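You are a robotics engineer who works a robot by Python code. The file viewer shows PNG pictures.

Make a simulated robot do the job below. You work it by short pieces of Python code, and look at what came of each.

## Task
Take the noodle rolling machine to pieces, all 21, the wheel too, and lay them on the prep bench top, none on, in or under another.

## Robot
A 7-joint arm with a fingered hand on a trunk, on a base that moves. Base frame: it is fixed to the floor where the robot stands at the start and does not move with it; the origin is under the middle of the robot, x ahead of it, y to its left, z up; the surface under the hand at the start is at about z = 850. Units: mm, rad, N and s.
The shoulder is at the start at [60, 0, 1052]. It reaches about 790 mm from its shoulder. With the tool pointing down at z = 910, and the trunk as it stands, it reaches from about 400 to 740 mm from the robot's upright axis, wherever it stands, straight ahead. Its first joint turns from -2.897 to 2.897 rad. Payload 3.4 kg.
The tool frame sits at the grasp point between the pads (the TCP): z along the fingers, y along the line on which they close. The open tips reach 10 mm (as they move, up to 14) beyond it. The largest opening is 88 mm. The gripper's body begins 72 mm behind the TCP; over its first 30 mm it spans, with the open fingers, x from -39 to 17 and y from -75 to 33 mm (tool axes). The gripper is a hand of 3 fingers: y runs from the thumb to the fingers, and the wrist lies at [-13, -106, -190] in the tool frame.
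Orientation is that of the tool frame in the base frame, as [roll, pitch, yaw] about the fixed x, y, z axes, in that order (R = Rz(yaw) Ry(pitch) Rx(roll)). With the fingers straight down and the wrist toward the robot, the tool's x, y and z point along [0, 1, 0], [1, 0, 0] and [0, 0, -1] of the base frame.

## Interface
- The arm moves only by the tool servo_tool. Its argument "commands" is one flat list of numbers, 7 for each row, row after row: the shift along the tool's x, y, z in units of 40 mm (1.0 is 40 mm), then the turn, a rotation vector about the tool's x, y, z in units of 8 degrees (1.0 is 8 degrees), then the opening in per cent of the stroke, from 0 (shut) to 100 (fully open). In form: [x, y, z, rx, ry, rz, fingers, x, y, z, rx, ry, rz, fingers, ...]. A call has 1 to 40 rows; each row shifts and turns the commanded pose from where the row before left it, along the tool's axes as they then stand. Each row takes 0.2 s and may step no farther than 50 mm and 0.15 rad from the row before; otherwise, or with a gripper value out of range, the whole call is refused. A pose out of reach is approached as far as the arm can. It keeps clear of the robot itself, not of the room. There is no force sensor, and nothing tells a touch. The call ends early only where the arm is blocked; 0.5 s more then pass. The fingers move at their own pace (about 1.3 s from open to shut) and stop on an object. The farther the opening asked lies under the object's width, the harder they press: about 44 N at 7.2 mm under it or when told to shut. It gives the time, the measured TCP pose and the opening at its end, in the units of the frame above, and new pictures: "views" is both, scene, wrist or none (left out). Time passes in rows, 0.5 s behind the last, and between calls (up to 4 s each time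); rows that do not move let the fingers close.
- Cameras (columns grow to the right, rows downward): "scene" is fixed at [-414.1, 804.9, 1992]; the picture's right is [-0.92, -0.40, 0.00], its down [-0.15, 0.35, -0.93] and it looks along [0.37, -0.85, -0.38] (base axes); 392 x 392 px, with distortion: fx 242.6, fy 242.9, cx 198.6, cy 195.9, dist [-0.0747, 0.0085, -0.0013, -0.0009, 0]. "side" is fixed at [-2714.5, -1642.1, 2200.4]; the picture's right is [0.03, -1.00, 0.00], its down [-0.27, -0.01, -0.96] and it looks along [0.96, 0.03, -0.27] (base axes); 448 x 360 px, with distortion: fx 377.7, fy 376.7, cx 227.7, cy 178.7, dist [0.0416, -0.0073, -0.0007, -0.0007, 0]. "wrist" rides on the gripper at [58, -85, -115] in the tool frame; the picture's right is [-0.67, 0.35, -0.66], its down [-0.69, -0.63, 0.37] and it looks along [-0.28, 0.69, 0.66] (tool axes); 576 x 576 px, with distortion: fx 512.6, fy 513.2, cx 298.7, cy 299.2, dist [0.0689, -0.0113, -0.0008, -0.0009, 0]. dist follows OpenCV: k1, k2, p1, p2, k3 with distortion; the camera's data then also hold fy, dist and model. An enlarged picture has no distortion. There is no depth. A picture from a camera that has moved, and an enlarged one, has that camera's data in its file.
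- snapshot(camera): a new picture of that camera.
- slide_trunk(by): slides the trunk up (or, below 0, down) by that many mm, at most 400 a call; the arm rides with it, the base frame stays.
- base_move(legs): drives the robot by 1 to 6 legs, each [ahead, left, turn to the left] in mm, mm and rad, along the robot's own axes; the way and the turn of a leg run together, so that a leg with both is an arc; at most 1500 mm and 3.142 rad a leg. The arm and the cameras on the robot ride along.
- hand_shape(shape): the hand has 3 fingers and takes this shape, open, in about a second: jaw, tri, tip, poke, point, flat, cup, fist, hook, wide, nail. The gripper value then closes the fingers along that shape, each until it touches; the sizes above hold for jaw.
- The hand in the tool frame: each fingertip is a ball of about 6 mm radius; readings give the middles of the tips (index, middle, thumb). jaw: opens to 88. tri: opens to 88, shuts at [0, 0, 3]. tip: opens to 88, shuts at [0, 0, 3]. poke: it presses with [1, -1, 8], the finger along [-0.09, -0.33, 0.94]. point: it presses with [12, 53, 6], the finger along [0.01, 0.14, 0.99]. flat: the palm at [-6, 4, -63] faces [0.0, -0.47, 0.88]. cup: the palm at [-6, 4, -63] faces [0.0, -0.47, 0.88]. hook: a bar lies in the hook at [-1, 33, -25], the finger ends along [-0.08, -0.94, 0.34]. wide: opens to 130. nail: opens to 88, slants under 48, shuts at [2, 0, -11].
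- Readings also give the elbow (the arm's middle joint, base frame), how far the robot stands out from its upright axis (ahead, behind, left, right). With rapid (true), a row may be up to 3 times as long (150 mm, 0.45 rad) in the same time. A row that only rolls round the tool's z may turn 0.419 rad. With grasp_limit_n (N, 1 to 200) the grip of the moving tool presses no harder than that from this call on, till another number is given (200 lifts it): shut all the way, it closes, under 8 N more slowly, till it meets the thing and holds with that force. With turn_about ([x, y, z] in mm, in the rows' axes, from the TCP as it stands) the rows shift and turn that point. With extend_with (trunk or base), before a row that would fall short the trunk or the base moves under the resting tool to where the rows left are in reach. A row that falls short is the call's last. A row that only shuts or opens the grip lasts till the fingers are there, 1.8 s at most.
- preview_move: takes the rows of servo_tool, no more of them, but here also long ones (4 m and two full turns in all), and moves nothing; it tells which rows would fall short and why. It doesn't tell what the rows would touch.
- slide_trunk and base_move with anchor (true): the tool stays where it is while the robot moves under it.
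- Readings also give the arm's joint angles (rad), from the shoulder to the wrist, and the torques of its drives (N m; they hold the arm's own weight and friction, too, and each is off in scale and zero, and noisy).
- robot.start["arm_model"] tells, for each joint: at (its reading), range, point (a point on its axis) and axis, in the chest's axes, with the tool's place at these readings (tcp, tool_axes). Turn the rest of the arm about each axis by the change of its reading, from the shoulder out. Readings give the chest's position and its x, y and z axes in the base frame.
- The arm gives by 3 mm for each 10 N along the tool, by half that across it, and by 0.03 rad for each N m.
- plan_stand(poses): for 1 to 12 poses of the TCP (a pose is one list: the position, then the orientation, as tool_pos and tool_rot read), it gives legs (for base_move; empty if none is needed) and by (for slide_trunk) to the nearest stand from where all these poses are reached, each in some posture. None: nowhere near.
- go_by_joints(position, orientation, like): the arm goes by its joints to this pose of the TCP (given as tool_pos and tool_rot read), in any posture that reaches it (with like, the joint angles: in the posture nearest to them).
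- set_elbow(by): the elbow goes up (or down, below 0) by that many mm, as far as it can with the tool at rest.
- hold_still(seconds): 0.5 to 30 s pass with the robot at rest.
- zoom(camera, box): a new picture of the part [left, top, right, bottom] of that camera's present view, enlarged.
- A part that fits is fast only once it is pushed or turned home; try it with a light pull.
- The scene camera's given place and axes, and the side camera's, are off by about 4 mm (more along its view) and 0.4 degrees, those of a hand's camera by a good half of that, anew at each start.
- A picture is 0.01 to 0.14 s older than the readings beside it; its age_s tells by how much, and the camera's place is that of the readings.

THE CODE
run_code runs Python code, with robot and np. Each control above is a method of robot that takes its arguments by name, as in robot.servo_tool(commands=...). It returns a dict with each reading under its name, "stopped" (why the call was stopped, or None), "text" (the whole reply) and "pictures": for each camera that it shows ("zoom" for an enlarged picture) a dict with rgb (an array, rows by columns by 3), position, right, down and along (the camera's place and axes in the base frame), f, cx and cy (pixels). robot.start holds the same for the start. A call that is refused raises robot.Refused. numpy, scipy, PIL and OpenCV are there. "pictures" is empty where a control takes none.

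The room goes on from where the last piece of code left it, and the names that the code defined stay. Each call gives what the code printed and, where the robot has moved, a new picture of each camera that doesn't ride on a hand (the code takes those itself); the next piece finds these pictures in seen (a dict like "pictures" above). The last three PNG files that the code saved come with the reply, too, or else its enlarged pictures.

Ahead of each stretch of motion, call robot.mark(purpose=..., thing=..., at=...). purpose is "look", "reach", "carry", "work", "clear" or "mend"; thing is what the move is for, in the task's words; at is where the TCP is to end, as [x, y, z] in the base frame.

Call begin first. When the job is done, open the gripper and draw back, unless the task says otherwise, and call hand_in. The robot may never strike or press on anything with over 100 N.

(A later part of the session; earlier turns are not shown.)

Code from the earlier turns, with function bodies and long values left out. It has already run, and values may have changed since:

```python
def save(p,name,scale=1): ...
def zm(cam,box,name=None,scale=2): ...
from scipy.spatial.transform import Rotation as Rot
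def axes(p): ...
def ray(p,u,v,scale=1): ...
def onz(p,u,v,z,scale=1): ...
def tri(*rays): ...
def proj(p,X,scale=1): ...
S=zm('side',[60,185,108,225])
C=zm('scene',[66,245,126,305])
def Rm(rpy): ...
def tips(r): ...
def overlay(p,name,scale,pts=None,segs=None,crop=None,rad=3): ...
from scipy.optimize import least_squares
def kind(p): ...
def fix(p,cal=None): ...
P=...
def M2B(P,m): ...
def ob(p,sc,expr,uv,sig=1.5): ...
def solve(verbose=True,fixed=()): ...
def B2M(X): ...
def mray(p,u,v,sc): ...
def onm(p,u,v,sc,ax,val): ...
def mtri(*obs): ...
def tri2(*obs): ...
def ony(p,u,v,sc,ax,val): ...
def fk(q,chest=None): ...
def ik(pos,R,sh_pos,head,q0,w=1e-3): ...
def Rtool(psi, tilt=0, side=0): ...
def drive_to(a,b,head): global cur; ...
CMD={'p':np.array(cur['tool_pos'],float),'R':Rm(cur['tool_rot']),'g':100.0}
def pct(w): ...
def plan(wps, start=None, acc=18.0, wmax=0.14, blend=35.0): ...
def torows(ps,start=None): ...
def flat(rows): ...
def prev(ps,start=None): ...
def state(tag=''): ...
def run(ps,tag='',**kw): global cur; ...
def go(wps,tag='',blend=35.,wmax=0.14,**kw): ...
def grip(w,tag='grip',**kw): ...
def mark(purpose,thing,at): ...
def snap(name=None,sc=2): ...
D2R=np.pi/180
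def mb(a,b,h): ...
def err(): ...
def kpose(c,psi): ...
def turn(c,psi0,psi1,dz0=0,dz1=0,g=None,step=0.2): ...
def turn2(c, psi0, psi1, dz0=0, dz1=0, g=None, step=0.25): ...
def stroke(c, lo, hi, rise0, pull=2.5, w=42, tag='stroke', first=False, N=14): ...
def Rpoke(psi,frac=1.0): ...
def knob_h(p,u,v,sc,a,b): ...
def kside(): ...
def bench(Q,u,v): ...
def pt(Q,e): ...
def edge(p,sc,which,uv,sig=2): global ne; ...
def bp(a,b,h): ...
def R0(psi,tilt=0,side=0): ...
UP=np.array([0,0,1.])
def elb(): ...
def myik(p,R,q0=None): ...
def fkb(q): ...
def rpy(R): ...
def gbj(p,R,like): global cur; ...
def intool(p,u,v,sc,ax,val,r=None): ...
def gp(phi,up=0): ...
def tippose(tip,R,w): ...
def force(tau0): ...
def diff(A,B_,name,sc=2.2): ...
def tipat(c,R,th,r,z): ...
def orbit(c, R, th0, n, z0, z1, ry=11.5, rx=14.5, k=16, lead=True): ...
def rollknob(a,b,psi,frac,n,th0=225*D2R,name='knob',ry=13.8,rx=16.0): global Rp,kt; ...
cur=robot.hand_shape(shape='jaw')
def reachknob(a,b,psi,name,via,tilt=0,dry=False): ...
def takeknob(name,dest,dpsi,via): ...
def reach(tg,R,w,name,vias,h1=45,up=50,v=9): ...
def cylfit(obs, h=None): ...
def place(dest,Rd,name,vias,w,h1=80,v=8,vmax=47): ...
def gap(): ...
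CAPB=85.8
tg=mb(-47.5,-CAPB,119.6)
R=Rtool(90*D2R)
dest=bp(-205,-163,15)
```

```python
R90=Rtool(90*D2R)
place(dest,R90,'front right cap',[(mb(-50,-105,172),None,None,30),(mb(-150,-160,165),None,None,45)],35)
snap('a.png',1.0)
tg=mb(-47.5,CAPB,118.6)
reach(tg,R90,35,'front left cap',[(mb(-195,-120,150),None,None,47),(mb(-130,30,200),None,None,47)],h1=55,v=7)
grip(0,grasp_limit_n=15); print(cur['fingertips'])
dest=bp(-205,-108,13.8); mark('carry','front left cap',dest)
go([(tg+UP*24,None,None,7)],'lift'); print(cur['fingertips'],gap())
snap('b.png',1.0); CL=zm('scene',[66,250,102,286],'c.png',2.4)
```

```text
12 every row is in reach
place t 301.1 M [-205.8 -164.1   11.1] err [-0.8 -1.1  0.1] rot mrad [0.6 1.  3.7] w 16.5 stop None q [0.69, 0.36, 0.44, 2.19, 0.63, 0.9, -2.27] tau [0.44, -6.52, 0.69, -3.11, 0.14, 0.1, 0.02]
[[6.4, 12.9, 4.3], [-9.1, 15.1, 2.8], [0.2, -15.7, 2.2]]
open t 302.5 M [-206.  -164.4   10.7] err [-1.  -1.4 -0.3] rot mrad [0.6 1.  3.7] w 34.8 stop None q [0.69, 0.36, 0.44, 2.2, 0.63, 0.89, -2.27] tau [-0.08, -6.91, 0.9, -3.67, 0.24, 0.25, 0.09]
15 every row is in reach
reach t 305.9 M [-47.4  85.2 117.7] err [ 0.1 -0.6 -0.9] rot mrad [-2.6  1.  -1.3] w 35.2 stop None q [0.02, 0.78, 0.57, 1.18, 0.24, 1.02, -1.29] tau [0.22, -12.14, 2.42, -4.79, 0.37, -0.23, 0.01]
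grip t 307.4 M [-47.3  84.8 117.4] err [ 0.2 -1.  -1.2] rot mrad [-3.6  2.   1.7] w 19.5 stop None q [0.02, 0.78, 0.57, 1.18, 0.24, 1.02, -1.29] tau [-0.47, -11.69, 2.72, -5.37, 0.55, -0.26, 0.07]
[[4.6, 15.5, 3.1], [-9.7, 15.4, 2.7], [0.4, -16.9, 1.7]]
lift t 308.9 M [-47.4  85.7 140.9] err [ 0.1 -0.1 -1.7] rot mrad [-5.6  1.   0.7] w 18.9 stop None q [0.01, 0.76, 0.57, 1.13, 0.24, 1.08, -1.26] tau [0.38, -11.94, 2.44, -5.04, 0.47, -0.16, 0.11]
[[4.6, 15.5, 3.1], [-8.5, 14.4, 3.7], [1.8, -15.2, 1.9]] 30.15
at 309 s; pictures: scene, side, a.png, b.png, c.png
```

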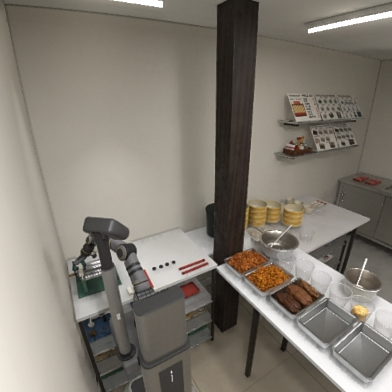

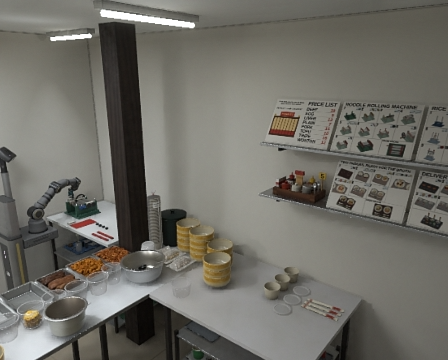

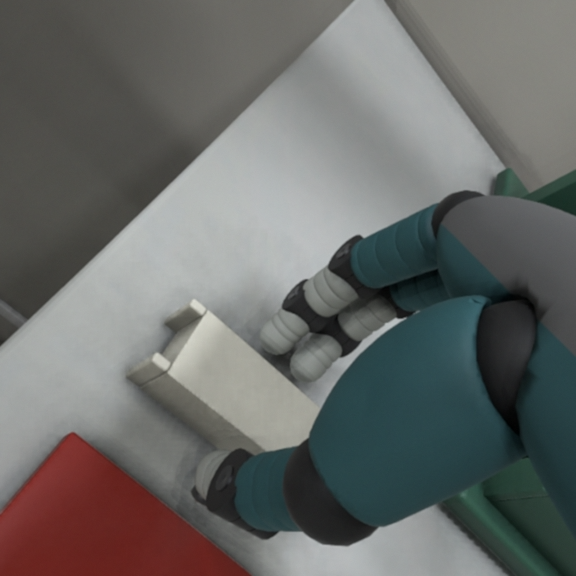

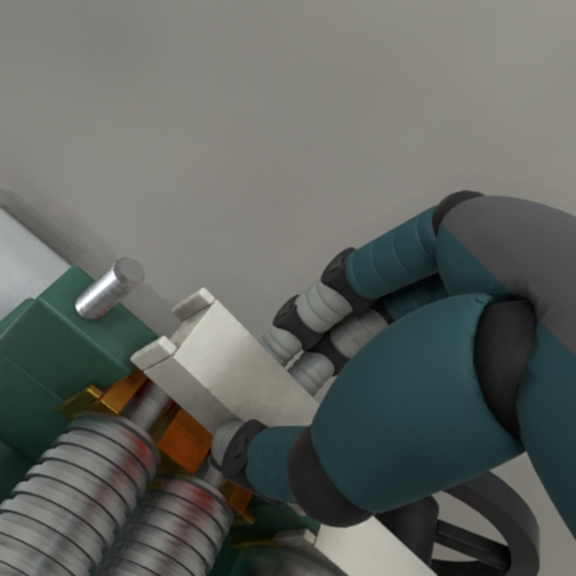

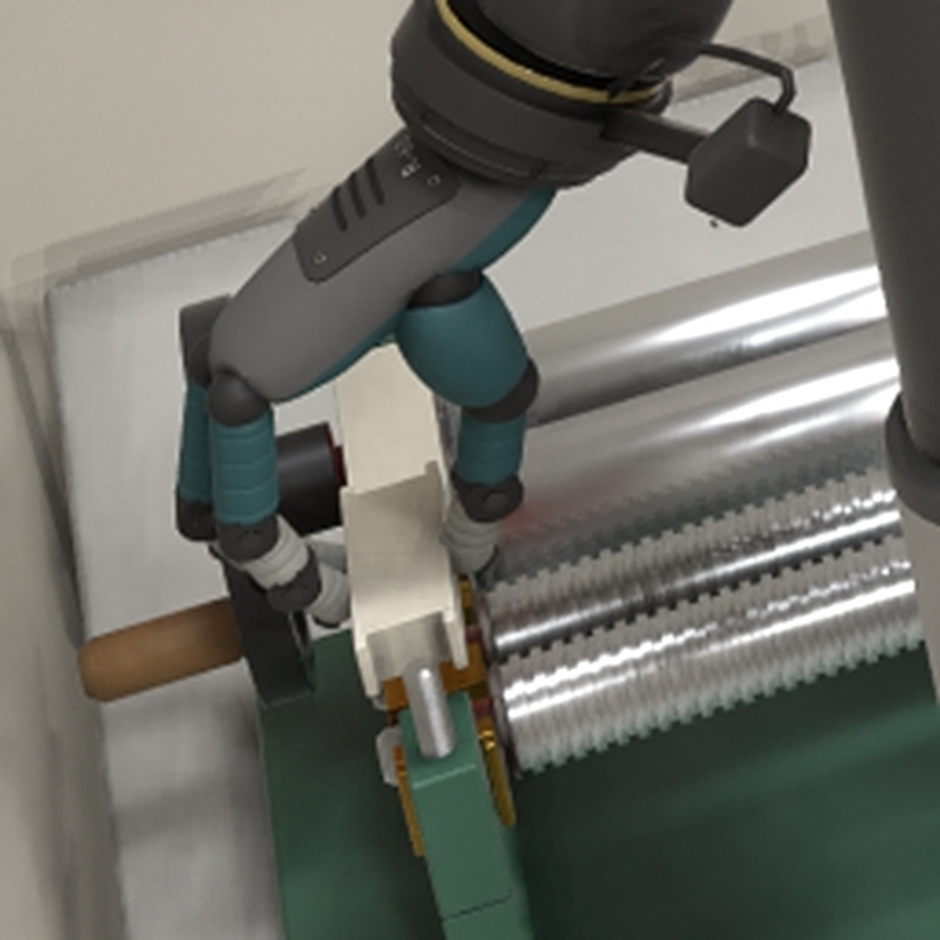

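```python
place(dest,R90,'front left cap',[(mb(-50,62,178),None,None,30),(mb(-170,-20,175),None,None,45)],35)
snap('a.png',0.9)
AH=96.5
def rollerpose(a,lean,d,b=-3.3,h=AH):
    R=Rtool(0,-lean*D2R); return mb(a,b,h)-R[:,2]*(3+d),R
tg,R=rollerpose(-62,38,2.0)
pre=tg-R[:,2]*22+UP*10
ps=plan([(CMD['p']+UP*60,None,None,40),(mb(-170,-50,175),Rtool(45*D2R,-10*D2R),42,47),(pre-R[:,2]*15+UP*22,R,42,40),(pre,R,42,20),(tg,R,42,8)],blend=40)
t=prev(ps); print(len(ps),t)
if t.startswith('every'):
    mark('reach','front cutter roller',tg); run(ps,'reach'); print(cur['fingertips'],elb(),B2M(tips(cur)))
    snap('b.png',1.2); zm('side',[55,185,103,225],'c.png',2.2)
```

```text
13 every row is in reach
place t 312.0 M [-205.2 -108.7    8.3] err [-0.2 -0.7 -1.5] rot mrad [-3.6 -1.   0.7] w 18.1 stop None q [0.63, 0.35, 0.55, 2.23, 0.68, 0.78, -2.18] tau [-0.3, -6.03, 1.06, -3.49, 0.28, 0.16, 0.01]
[[4.6, 15.5, 3.1], [-8.5, 14.4, 3.7], [1.8, -15.2, 1.9]]
open t 313.4 M [-205.3 -108.6    8.2] err [-0.3 -0.6 -1.6] rot mrad [-3.6 -1.   0.7] w 33.1 stop None q [0.63, 0.35, 0.55, 2.23, 0.68, 0.78, -2.18] tau [-0.12, -6.46, 1.02, -3.59, 0.26, 0.21, 0.07]
21 every row is in reach
fingertips at the last pose, as now bent (base frame): [[686.0, -62.0, 966.0], [678.0, -73.0, 966.0], [654.0, -44.0, 937.0]]
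reach t 319.7 M [-67.   -4.5 101.8] err [-1.9 -1.2  1.3] rot mrad [ 3.  -0.4  3.5] w 40.5 stop None q [-1.24, 0.38, -0.68, 2.31, 0.8, -0.76, -0.19] tau [0.27, -5.7, -1.12, -3.21, -0.08, -0.41, 0.09]
[[5.4, 25.9, 3.1], [-9.6, 27.7, 2.8], [0.7, -27.0, 3.4]] [-448.7  -80.3  431.2] [[-44.7   1.  115.3]
 [-43.4 -14.  116.6]
 [-86.2  -3.8  82.5]]
at 320 s; pictures: scene, side, a.png, b.png, c.png
```

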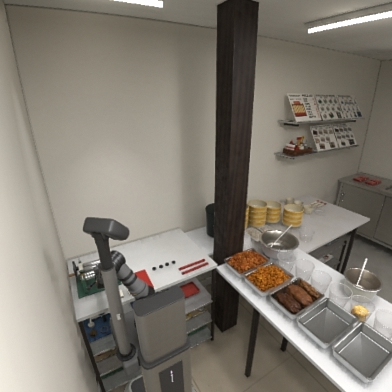

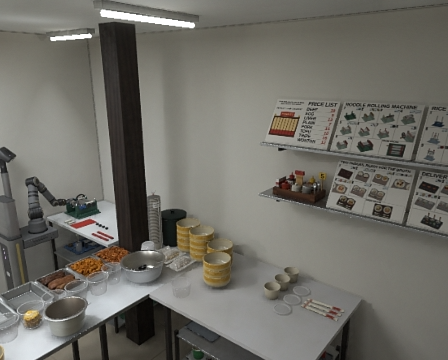

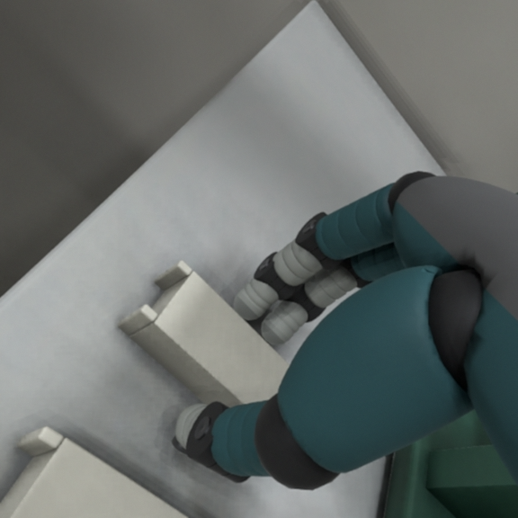

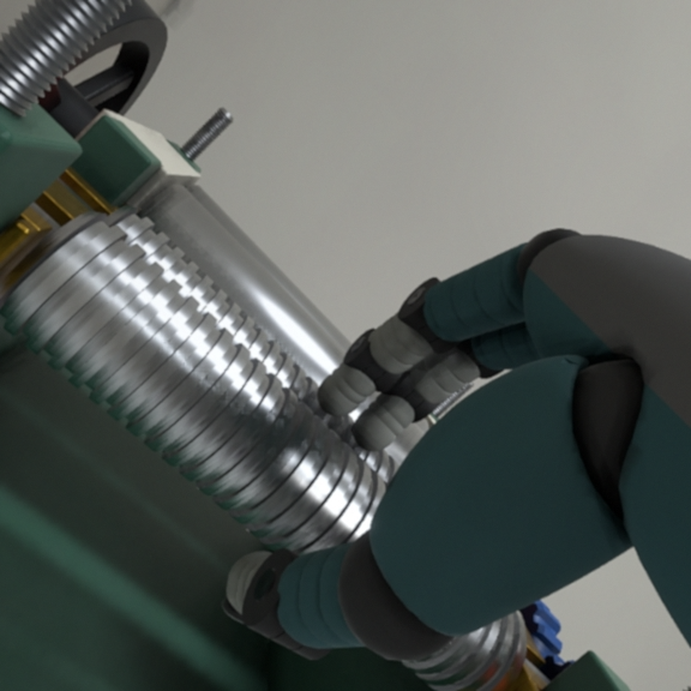

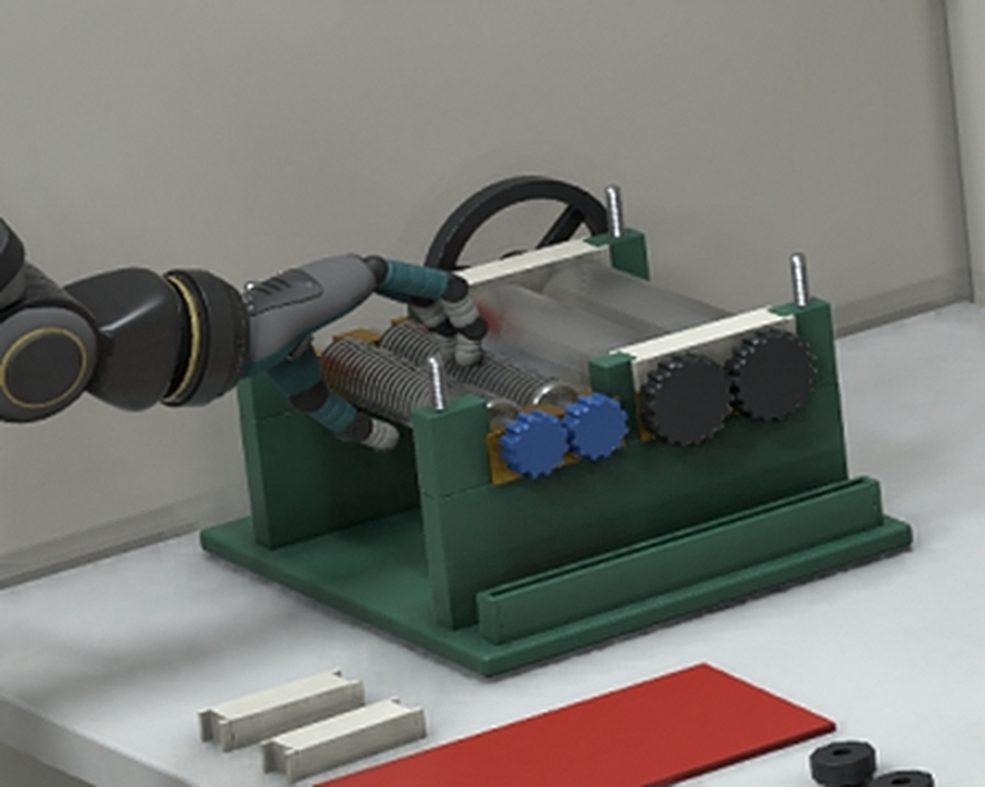

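```python
TAU0=np.array(cur['joint torques'])
p=tg+R[:,2]*2.5
run([(p,R,pct(30)),(p,R,0.)],'grip',grasp_limit_n=40); print(cur['fingertips'],B2M(tips(cur)))
mark('carry','front cutter roller',bp(8,-300,19))
go([(p+UP*30,None,None,7)],'lift'); print(cur['fingertips'],gap(),force(TAU0))
snap('b.png',1.2); zm('side',[55,185,103,225],'c.png',2.2);
```

```text
grip t 321.4 M [-65.2  -4.3  99.1] err [-1.7 -1.   0.6] rot mrad [ 2.  -1.4  2.5] w 21.9 stop None q [-1.23, 0.39, -0.67, 2.31, 0.79, -0.76, -0.18] tau [0.45, -5.38, -1.44, -3.34, -0.06, 0.02, -0.09]
[[5.9, 16.9, 3.0], [-9.0, 18.1, 2.1], [-0.1, -16.5, 2.3]] [[-50.1   1.6 107.1]
 [-49.6 -13.3 108.6]
 [-76.8  -4.4  87.1]]
lift t 322.9 M [-64.3  -3.5 127.8] err [-0.8 -0.2 -0.7] rot mrad [-0.   2.6  2.5] w 18.6 stop None q [-1.26, 0.28, -0.7, 2.3, 0.85, -0.72, -0.33] tau [-0.3, -8.34, -2.0, -7.0, -0.41, -1.97, 0.1]
[[5.6, 15.6, 3.3], [-9.2, 16.9, 2.0], [-0.2, -18.4, 1.8]] 34.65 [0.9 1.  8.6]
at 323 s; pictures: scene, side, b.png, c.png
```

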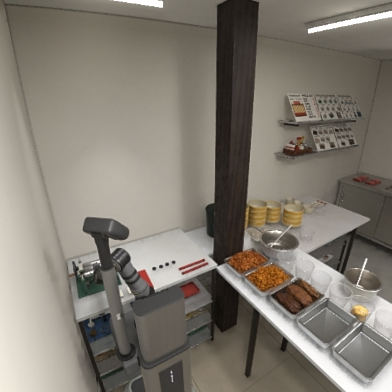

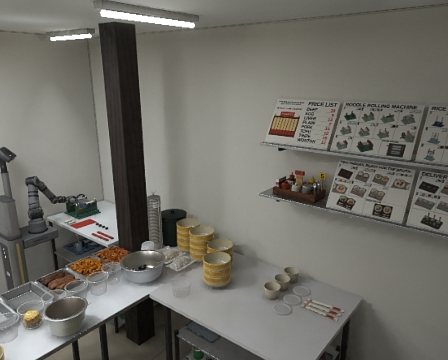

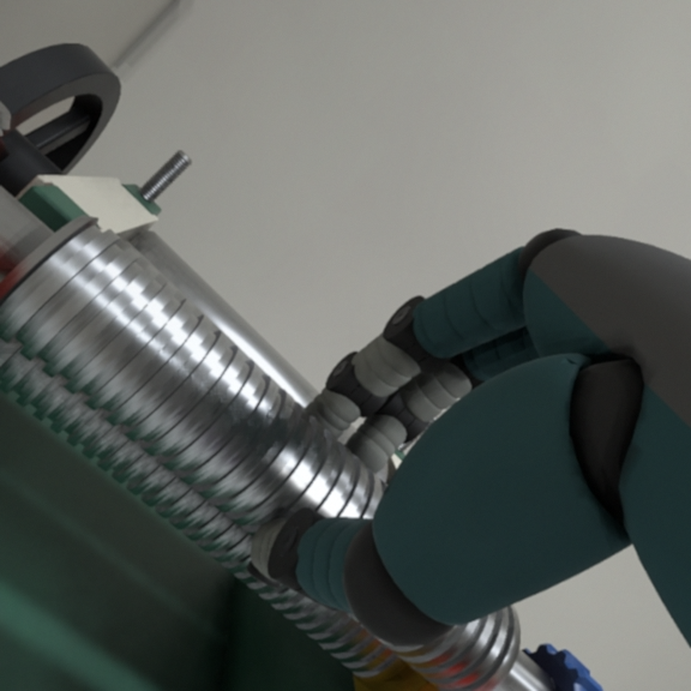

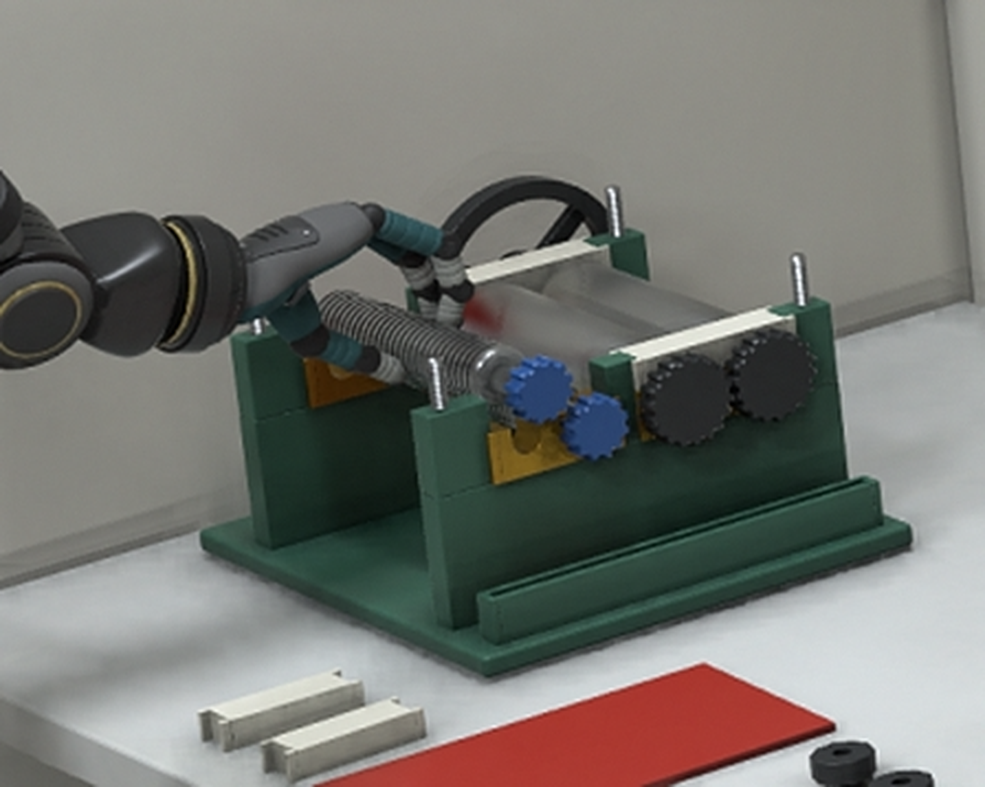

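```python
def rdest(a,b,r,lean=6,psi=0,zoff=4.0):
    R=R0(psi,-lean); return bp(a,b,r)-R[:,2]*zoff,R
dest,Rd=rdest(8,-300,16.0)
place(dest,Rd,'front cutter roller',[(mb(-55,-8,190),Rtool(0,-25*D2R),None,25),(mb(-10,-290,185),Rtool(0,-10*D2R),None,40)],None,h1=70,v=6,vmax=38)
print(force(TAU0)); A=zm('side',[80,205,120,237])
mark('clear','front cutter roller',dest+UP*50); grip(42,'open')
B1=zm('side',[80,205,120,237]); B2=zm('side',[80,205,120,237]); diff(A,B2,'b.png',2); snap('a.png',1.2);
```

```text
18 every row is in reach
place t 327.1 M [   7.  -300.4   14. ] err [-0.6 -0.4 -2. ] rot mrad [ 1.  -2.9  5.5] w 0.0 stop None q [-2.04, -0.86, -2.18, 1.82, 1.58, -0.29, -2.26] tau [-0.53, 9.35, 4.02, -3.77, -0.18, 0.22, 0.08]
[[3.8, -6.5, -1.4], [-9.3, 3.0, 2.1], [-1.4, 9.3, -3.7]]
[-37.5   3.   46.8]
open t 328.5 M [   7.  -300.3   13.9] err [-0.6 -0.3 -2.1] rot mrad [ 1.  -2.9  5.5] w 40.2 stop None q [-2.04, -0.86, -2.18, 1.82, 1.58, -0.29, -2.26] tau [-0.22, 9.83, 3.94, -3.87, -0.1, 0.25, 0.06]
at 329 s; pictures: scene, side, b.png, a.png
```

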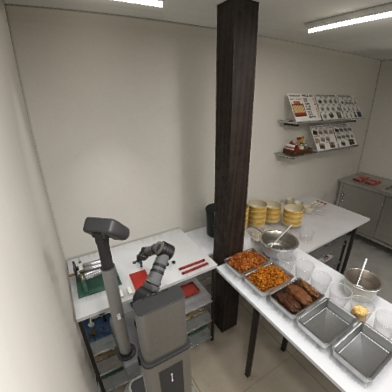

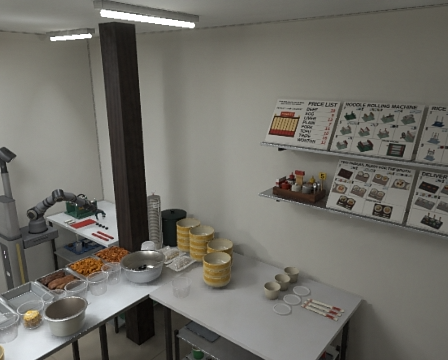

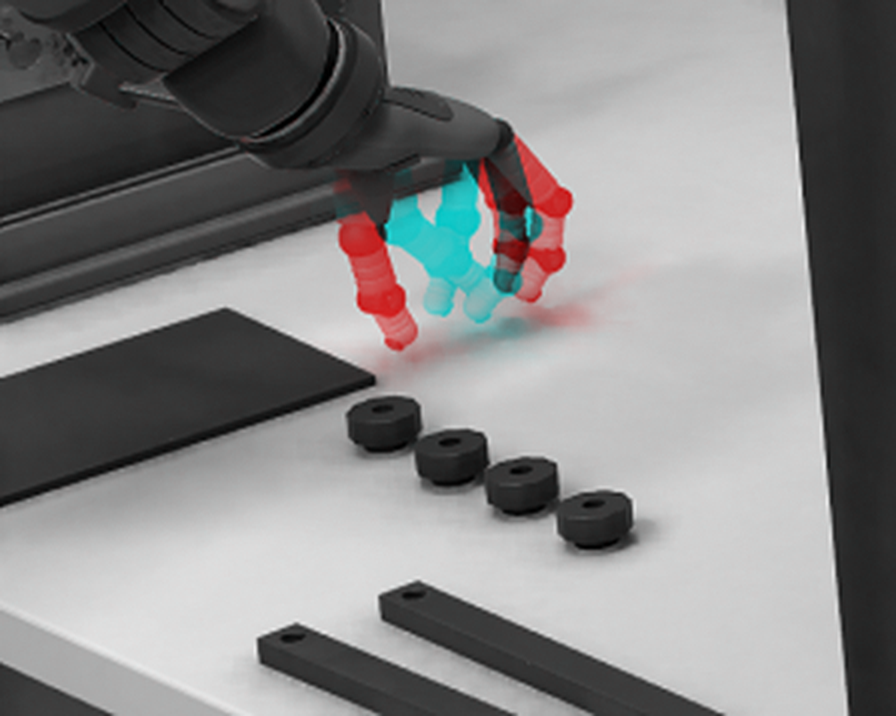

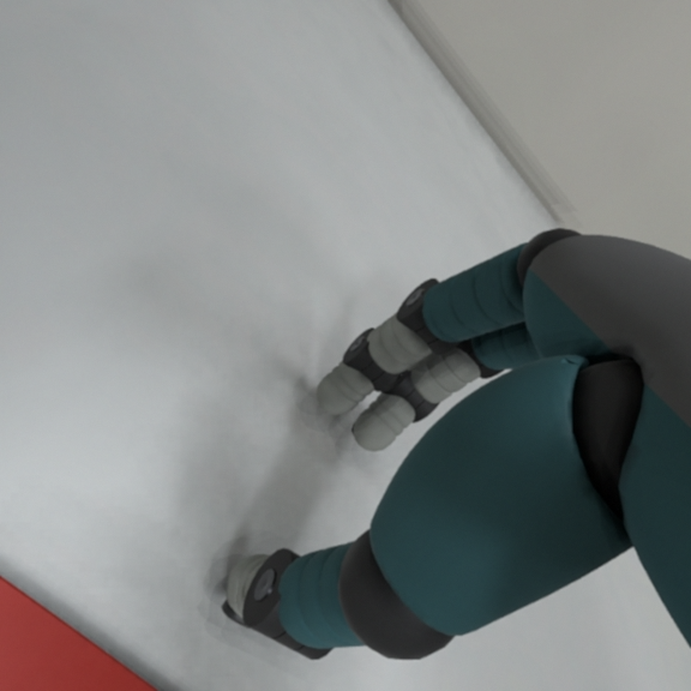

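```python
zm('scene',[60,230,180,350],'a.png',2.6); zm('side',[45,180,135,252],'b.png',2.3); zm('scene',[66,245,126,305],'c.png',2.5);
```

```text
at 329 s; pictures: a.png, b.png, c.png
```

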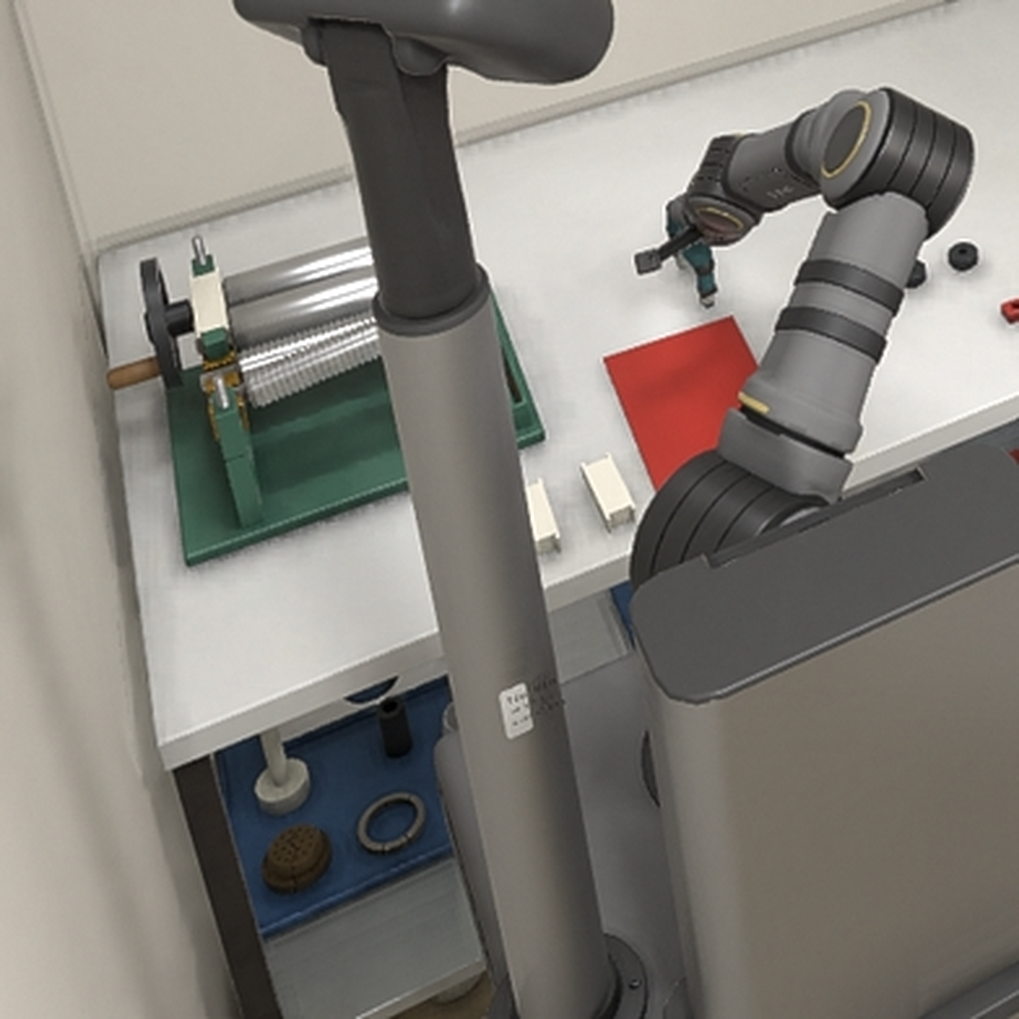

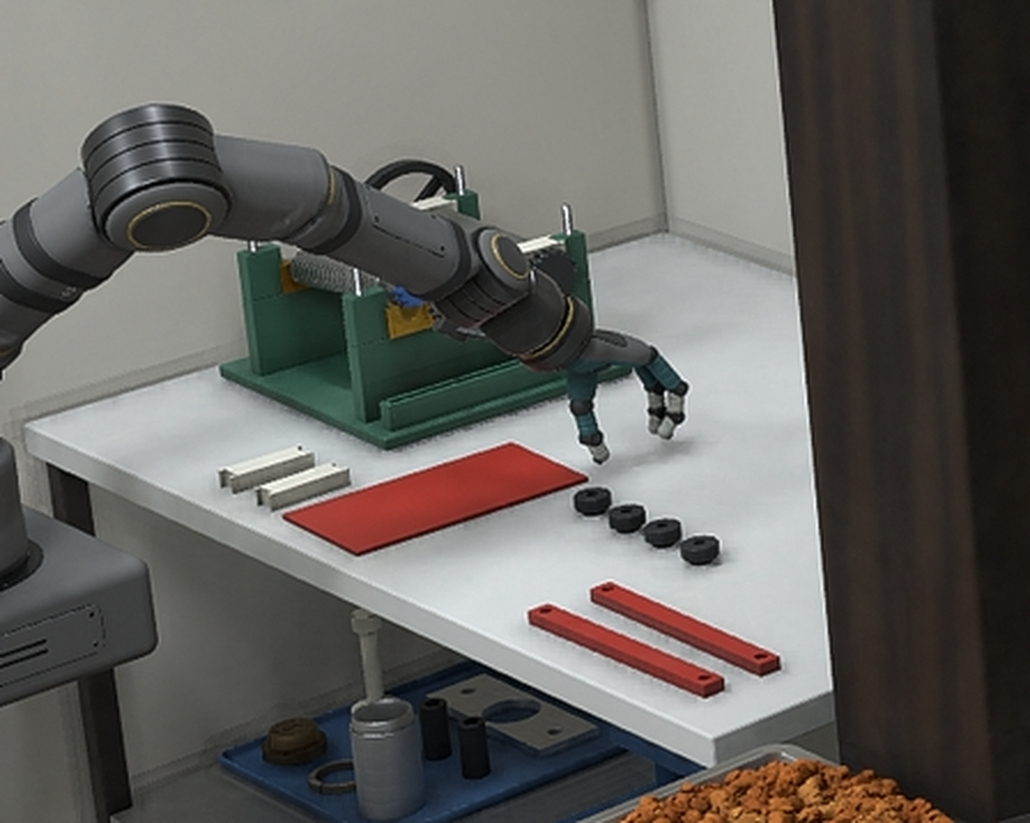

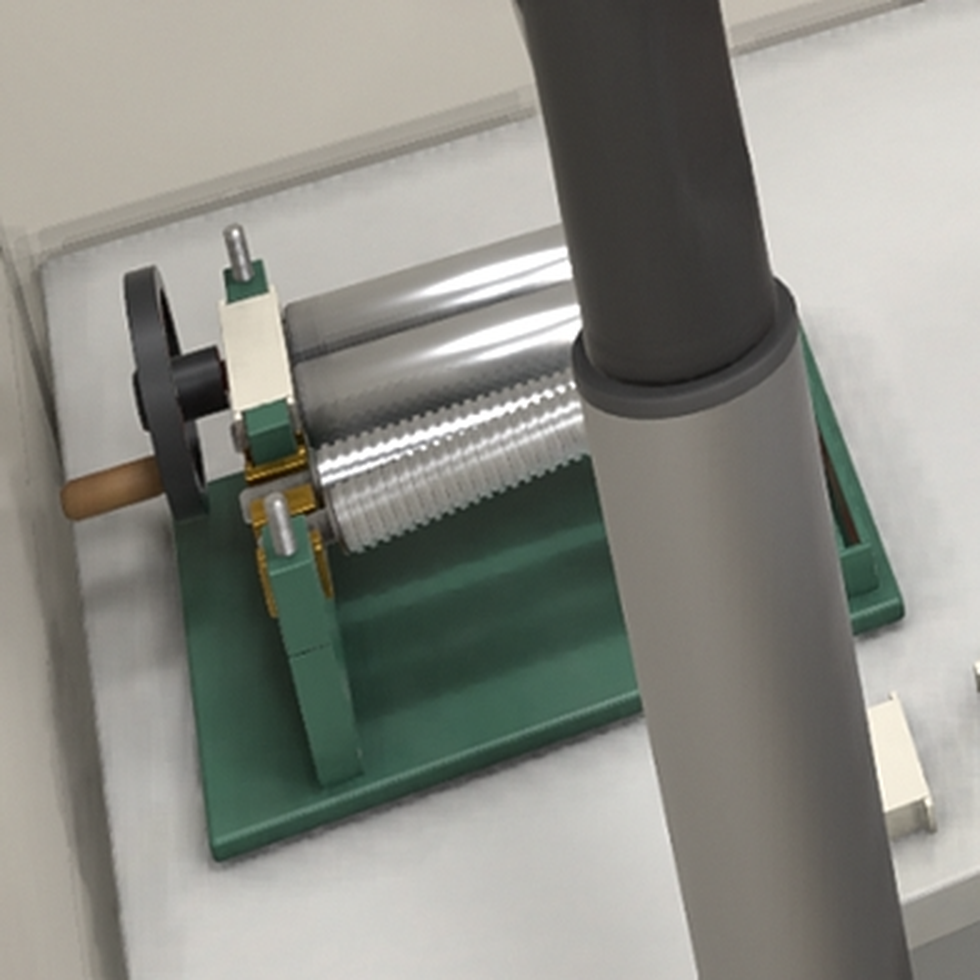

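```python
mark('mend','front cutter roller',mb(-100,-5,165))
cur=robot.slide_trunk(by=60); CMD['p']=CMD['p']+UP*60; state('trunk'); print(cur['trunk travel left (down, up)'])
pv,Rv=mb(-105,-5,160),Rtool(0,-50*D2R)
def jpath(p,R,seeds):
    for q0 in seeds:
        q,e=myik(p,R,q0); print(np.round(q,2).tolist(),round(e,2))
        qs=np.array(cur['joint angles'])
        for t in np.linspace(0,1,7):
            pp,RR,J=fkb(qs+(q-qs)*t); print('  ',B2M(pp),'wrist',B2M(J[5]),'elbow',B2M(J[3]))
jpath(pv,Rv,[[-0.6,0.3,0,2.2,0.7,-0.9,-0.6],[-0.6,0.3,0,2.2,-2.2,0.9,2.5]])
```

```text
trunk t 329.8 M [   7.7 -301.7   74.3] err [ 0.1 -1.7 -1.7] rot mrad [ 1.  -0.9  5.5] w 40.2 stop None q [-2.04, -0.86, -2.18, 1.81, 1.57, -0.29, -2.26] tau [-0.24, 9.89, 4.11, -3.67, -0.06, 0.29, 0.07]
[-585.0, 5.0]
[-0.64, 0.39, 0.07, 2.45, 0.77, -1.31, -0.23] 0.01
   [   8.6 -299.4   74.5] wrist [-116.6 -313.4  252.1] elbow [-379.7 -362.3  413.4]
   [  15.5 -287.1  209.4] wrist [-142.1 -272.9  359. ] elbow [-429.6 -341.3  460.6]
   [   0.8 -250.8  305.8] wrist [-180.  -204.2  417.9] elbow [-467.7 -298.1  495.7]
   [ -17.4 -191.2  346.2] wrist [-212.9 -125.   415.6] elbow [-485.1 -241.4  515.7]
   [ -33.1 -121.8  325.3] wrist [-239.1  -60.5  360.2] elbow [-478.2 -183.3  519.6]
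   [-56.5 -57.8 253.3] wrist [-270.5  -25.9  277.7] elbow [-449.5 -136.   509. ]
   [-105.   -5.  160.] wrist [-318.5  -17.7  200.8] elbow [-406.1 -108.3  486.7]
[-0.66, 0.39, 0.05, 2.45, -2.37, 1.31, 2.92] 0.06
   [   8.6 -299.4   74.5] wrist [-116.6 -313.4  252.1] elbow [-379.7 -362.3  413.4]
   [  31.3 -202.2  246.8] wrist [-141.9 -272.6  358.4] elbow [-429.2 -341.2  460.5]
   [-43.1 -95.1 287. ] wrist [-179.6 -204.   417.1] elbow [-467.1 -298.1  495.6]
   [-116.7  -80.5  224.7] wrist [-212.7 -125.   415. ] elbow [-484.6 -241.6  515.6]
   [-134.4 -132.7  183.4] wrist [-239.2  -60.6  360.2] elbow [-478.2 -183.5  519.6]
   [-102.5 -128.1  184.8] wrist [-270.7  -26.   278. ] elbow [-450.1 -135.8  509. ]
   [-105.   -5.  160.] wrist [-318.6  -17.9  200.9] elbow [-407.2 -107.2  486.8]
at 330 s; pictures: scene, side
```

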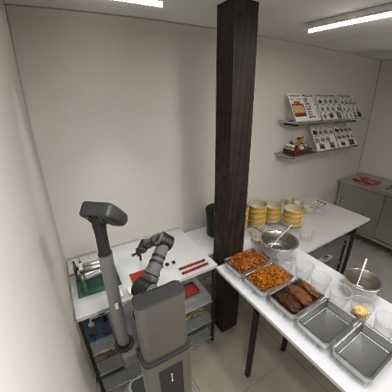

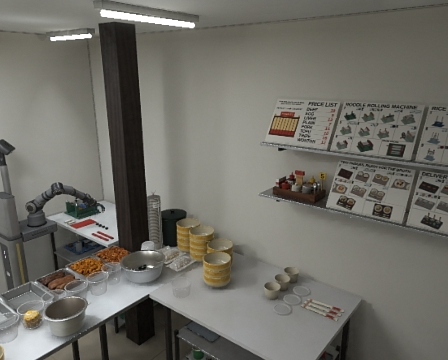

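```python
gbj(pv,Rv,[-0.64,0.39,0.07,2.45,0.77,-1.31,-0.23])
KR=snap('a.png',2); SR=zm('side',[68,192,98,216],'b.png',2.4); CR=zm('scene',[76,256,116,296],'c.png',2.5)
```

```text
joints t 333.2 M [-104.6   -5.1  159.6] err [ 0.4 -0.1 -0.4] rot mrad [-4.  -1.9  2.5] w 40.2 stop None q [-0.64, 0.38, 0.07, 2.45, 0.76, -1.31, -0.23] tau [0.24, -6.86, 0.18, -2.8, -0.26, -0.71, 0.1]
elbow [-409.4 -109.1  488.9]
at 333 s; pictures: scene, side, a.png, b.png, c.png
```

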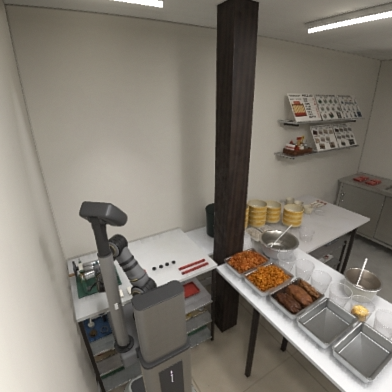

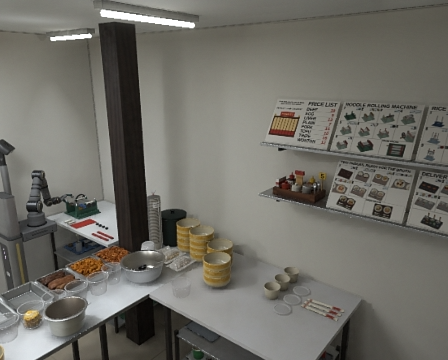

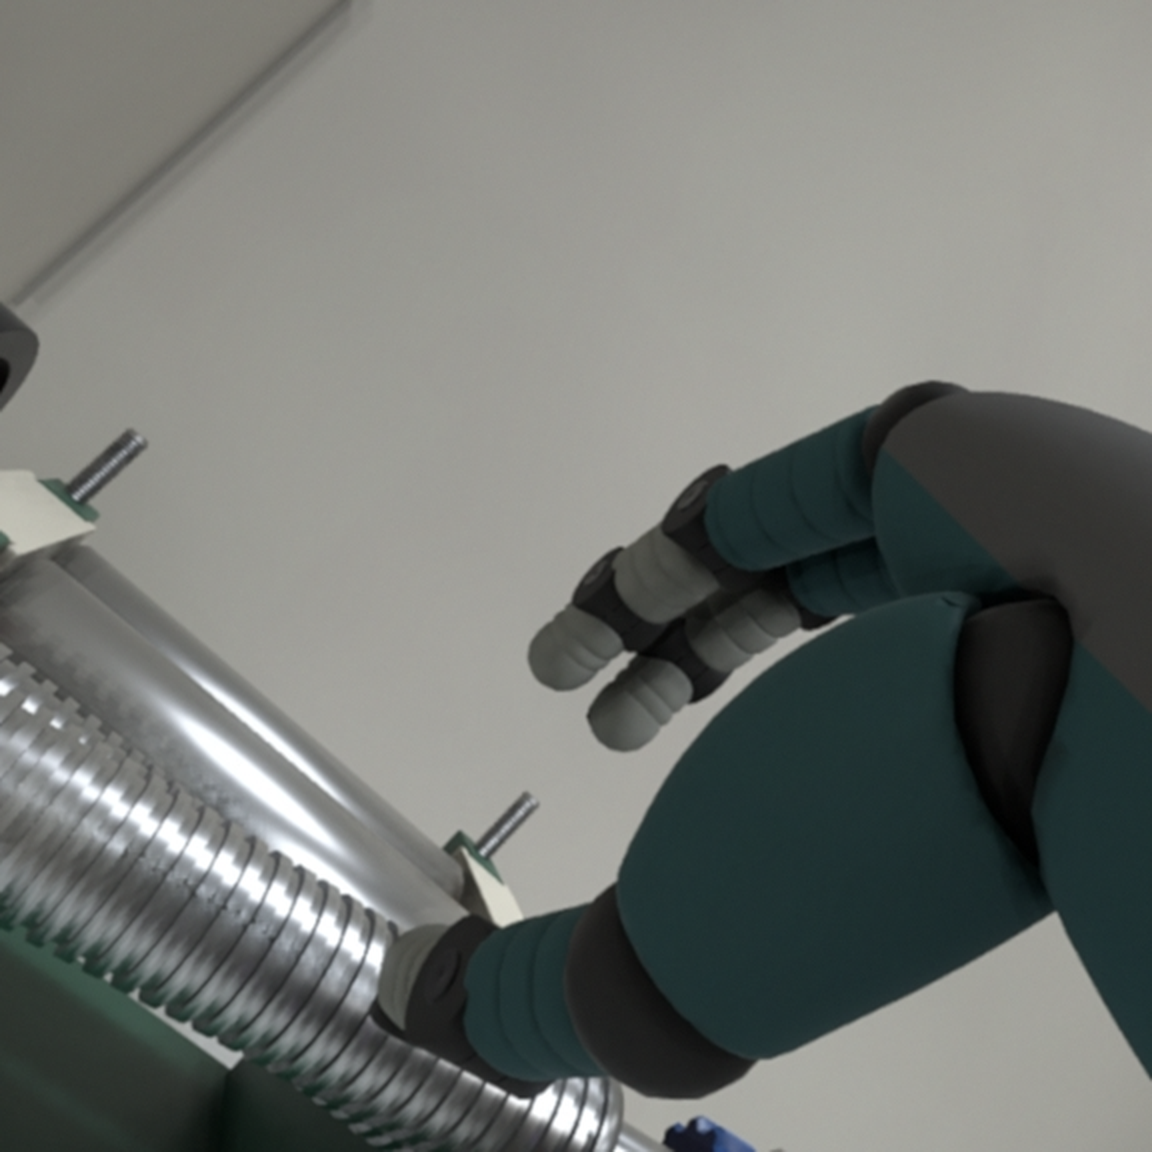

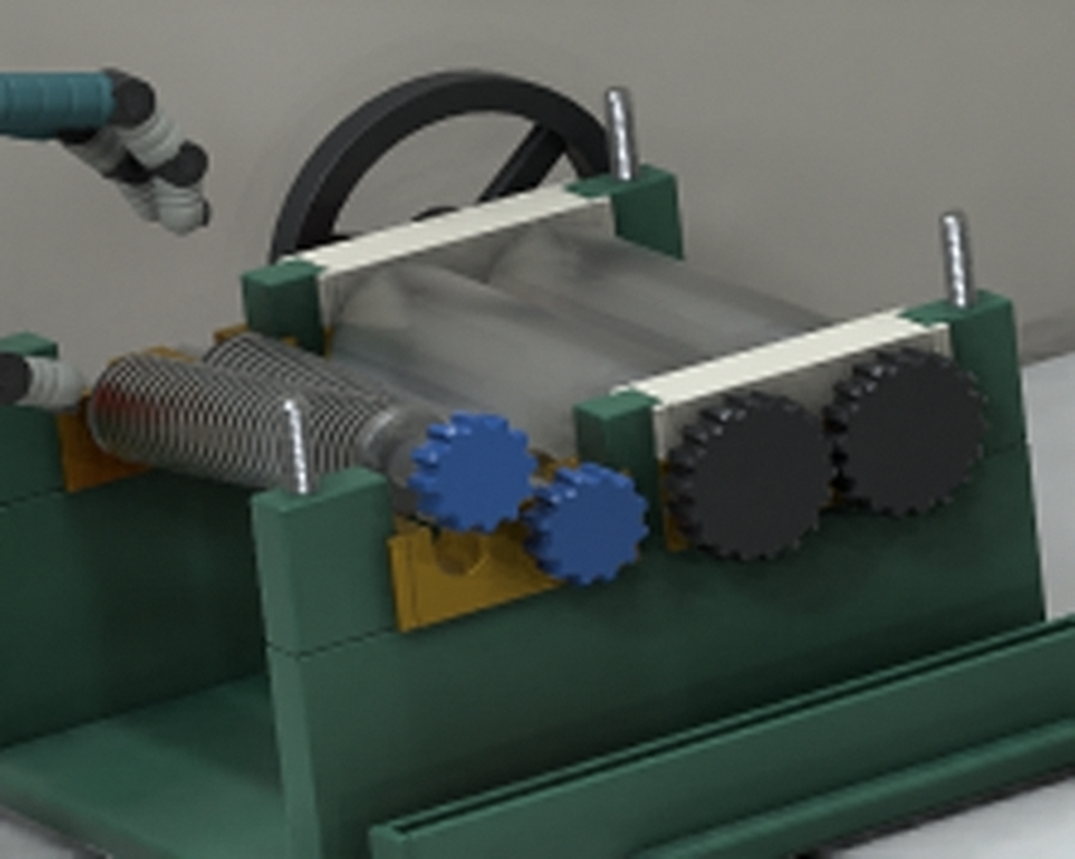

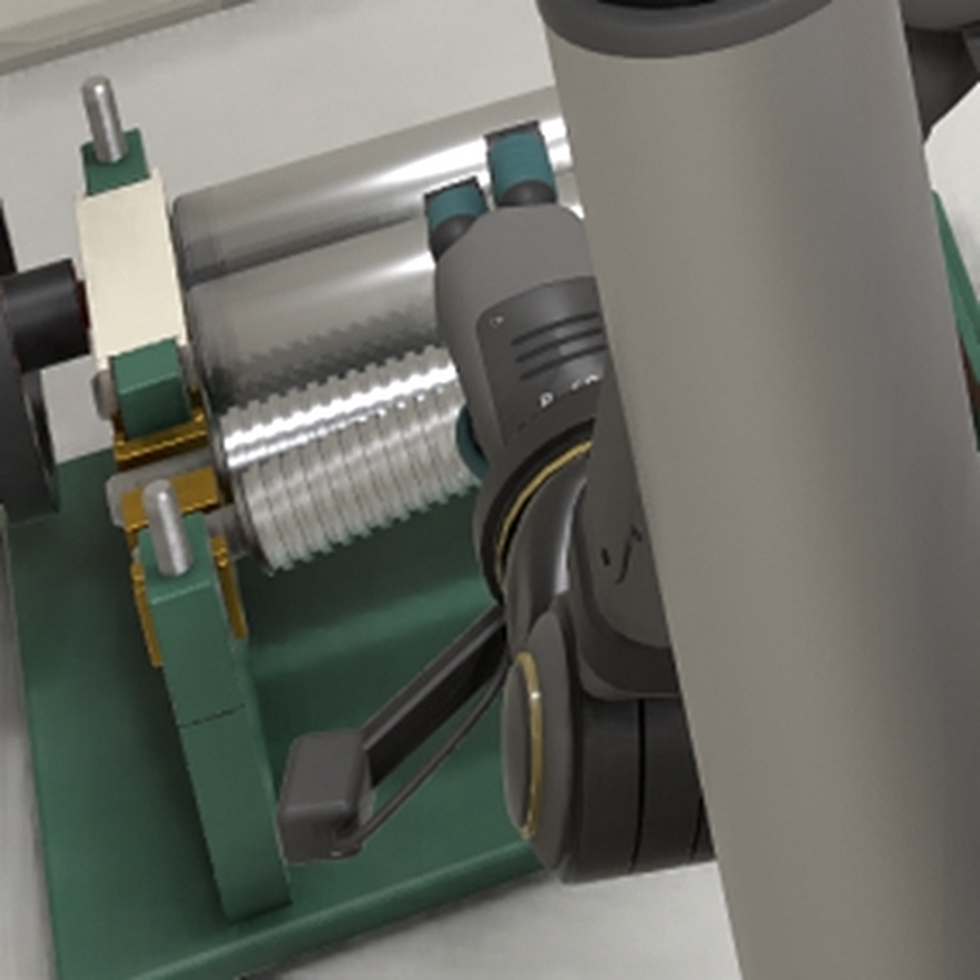

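```python
def fitcyl(obs,pts,x0,r):
    # x: a,h at b=0 and their slopes, b of the gear face
    L=[mray(*o) for o in obs]
    def f(x):
        c=np.array([x[0],0,x[1]]); u=np.array([x[2],1,x[3]]); u/=np.linalg.norm(u); res=[]
        for o,d in L:
            n=np.cross(u,d); n/=np.linalg.norm(n); res.append(abs((o-c)@n)-r)
        for o,s in pts:
            o,d=mray(*o); X=c+u*(x[4]+s); res+=list(np.cross(X-o,d))
        return res
    s=least_squares(f,x0); return s.x,np.array(s.fun)
x,res=fitcyl([(KR,0,915,2),(KR,230,1045,2),(KR,380,1140,2),(KR,180,787,2),(KR,390,920,2),(CR,285,567,2.5),(CR,478,487,2.5),(SR,130,355,2.4),(SR,380,403,2.4),(SR,250,483,2.4)],[((SR,481,472,2.4),0)],[-60,108,0,-0.14,-113],15.3)
print(np.round(x,3).tolist(),res)
```

```text
[-59.983, 106.951, 0.054, -0.148, -123.625] [-1.5 -0.6  1.   0.8 -0.1 -0.1 -0.3 -1.9 -2.  -1.1  0.4 -0.3 -0.2]
at 333 s; pictures: none, as the robot has not moved
```

```python
def along(x,o):
    o,d=mray(*o); c=np.array([x[0],0,x[1]]); u=np.array([x[2],1,x[3]]); u/=np.linalg.norm(u)
    return np.linalg.lstsq(np.array([u,-d]).T,o-c,rcond=None)[0][0].round(1)
for xx in (x,[-60,107,0,-0.14]):
    print(along(xx,(CR,270,570,2.5)),along(xx,(KR,618,1085,2)),along(xx,(SR,125,356,2.4)),along(xx,(SR,398,407,2.4)))
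x0=[-62,96.5,0,0]; print('orig',along(x0,(C,338,562,2.5)),along(x0,(C,700,447,2.5)),along(x0,(S,236,338,2.2)))
for bb in (-112,-115,-118,-121): print(onm(SR,481,472,2.4,1,bb))
print(onm(SR,594,528,2.4,1,-110))
```

```text
67.8 -79.8 94.4 -69.3
67.7 -82.5 84.1 -63.6
Traceback (most recent call last):
  File "code70", line 7, in <module>
    x0=[-62,96.5,0,0]; print('orig',along(x0,(C,338,562,2.5)),along(x0,(C,700,447,2.5)),along(x0,(S,236,338,2.2)))
                                    ~~~~~^^^^^^^^^^^^^^^^^^^^
  File "code70", line 3, in along
    o,d=mray(*o); c=np.array([x[0],0,x[1]]); u=np.array([x[2],1,x[3]]); u/=np.linalg.norm(u)
                                                                        ^^^^^^^^^^^^^^^^^^^^
numpy._core._exceptions._UFuncOutputCastingError: Cannot cast ufunc 'divide' output from dtype('float64') to dtype('int64') with casting rule 'same_kind'
at 333 s; pictures: none, as the robot has not moved
```

```python
def about(axis,deg):
    v=M2B(P,np.array(axis,float))-M2B(P,np.zeros(3)); return Rot.from_rotvec(v*deg*D2R).as_matrix()
R=about([1,0,0],-7.8)@Rtool(0,-45*D2R); c=mb(-62,-10,108.4); tg=c-R@np.array([-0.7,0,-7.0])
mark('mend','front cutter roller',tg)
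go([(tg-R[:,2]*34,R,47,20),(tg,R,47,10)],'reach',blend=12); print(B2M(tips(cur)))
TAU0=np.array(cur['joint torques'])
grip(0,grasp_limit_n=200); print(cur['fingertips'],B2M(tips(cur)),force(TAU0))
KR=snap('a.png',1.5); SR=zm('side',[68,192,98,216],'b.png',2.4)
```

```text
reach t 335.2 M [-56.   -9.5 102.9] err [ 1.   0.5 -0.5] rot mrad [2.1 1.8 1.2] w 46.7 stop None q [-0.58, 0.61, 0.01, 2.24, 0.69, -1.21, -0.32] tau [0.19, -8.66, -0.2, -2.8, -0.24, -0.76, 0.1]
[[-33.1  -1.8 120.5]
 [-33.9 -16.7 122.1]
 [-75.5 -13.1  79.6]]
grip t 336.9 M [-57.3  -9.7 106.2] err [-0.2  0.3  2.8] rot mrad [ 6.1 -7.1  1.4] w 16.8 stop None q [-0.59, 0.6, 0.01, 2.25, 0.69, -1.21, -0.32] tau [-0.22, -5.74, 0.39, -0.36, 0.23, 0.89, -0.09]
[[5.5, 14.4, 6.4], [-8.5, 16.4, 3.3], [-0.5, -19.8, 2.9]] [[-42.6  -3.5 111.2]
 [-43.4 -16.9 116.5]
 [-69.1 -12.3  90.2]] [-2.1 -0.4 -6.4]
at 337 s; pictures: scene, side, a.png, b.png
```

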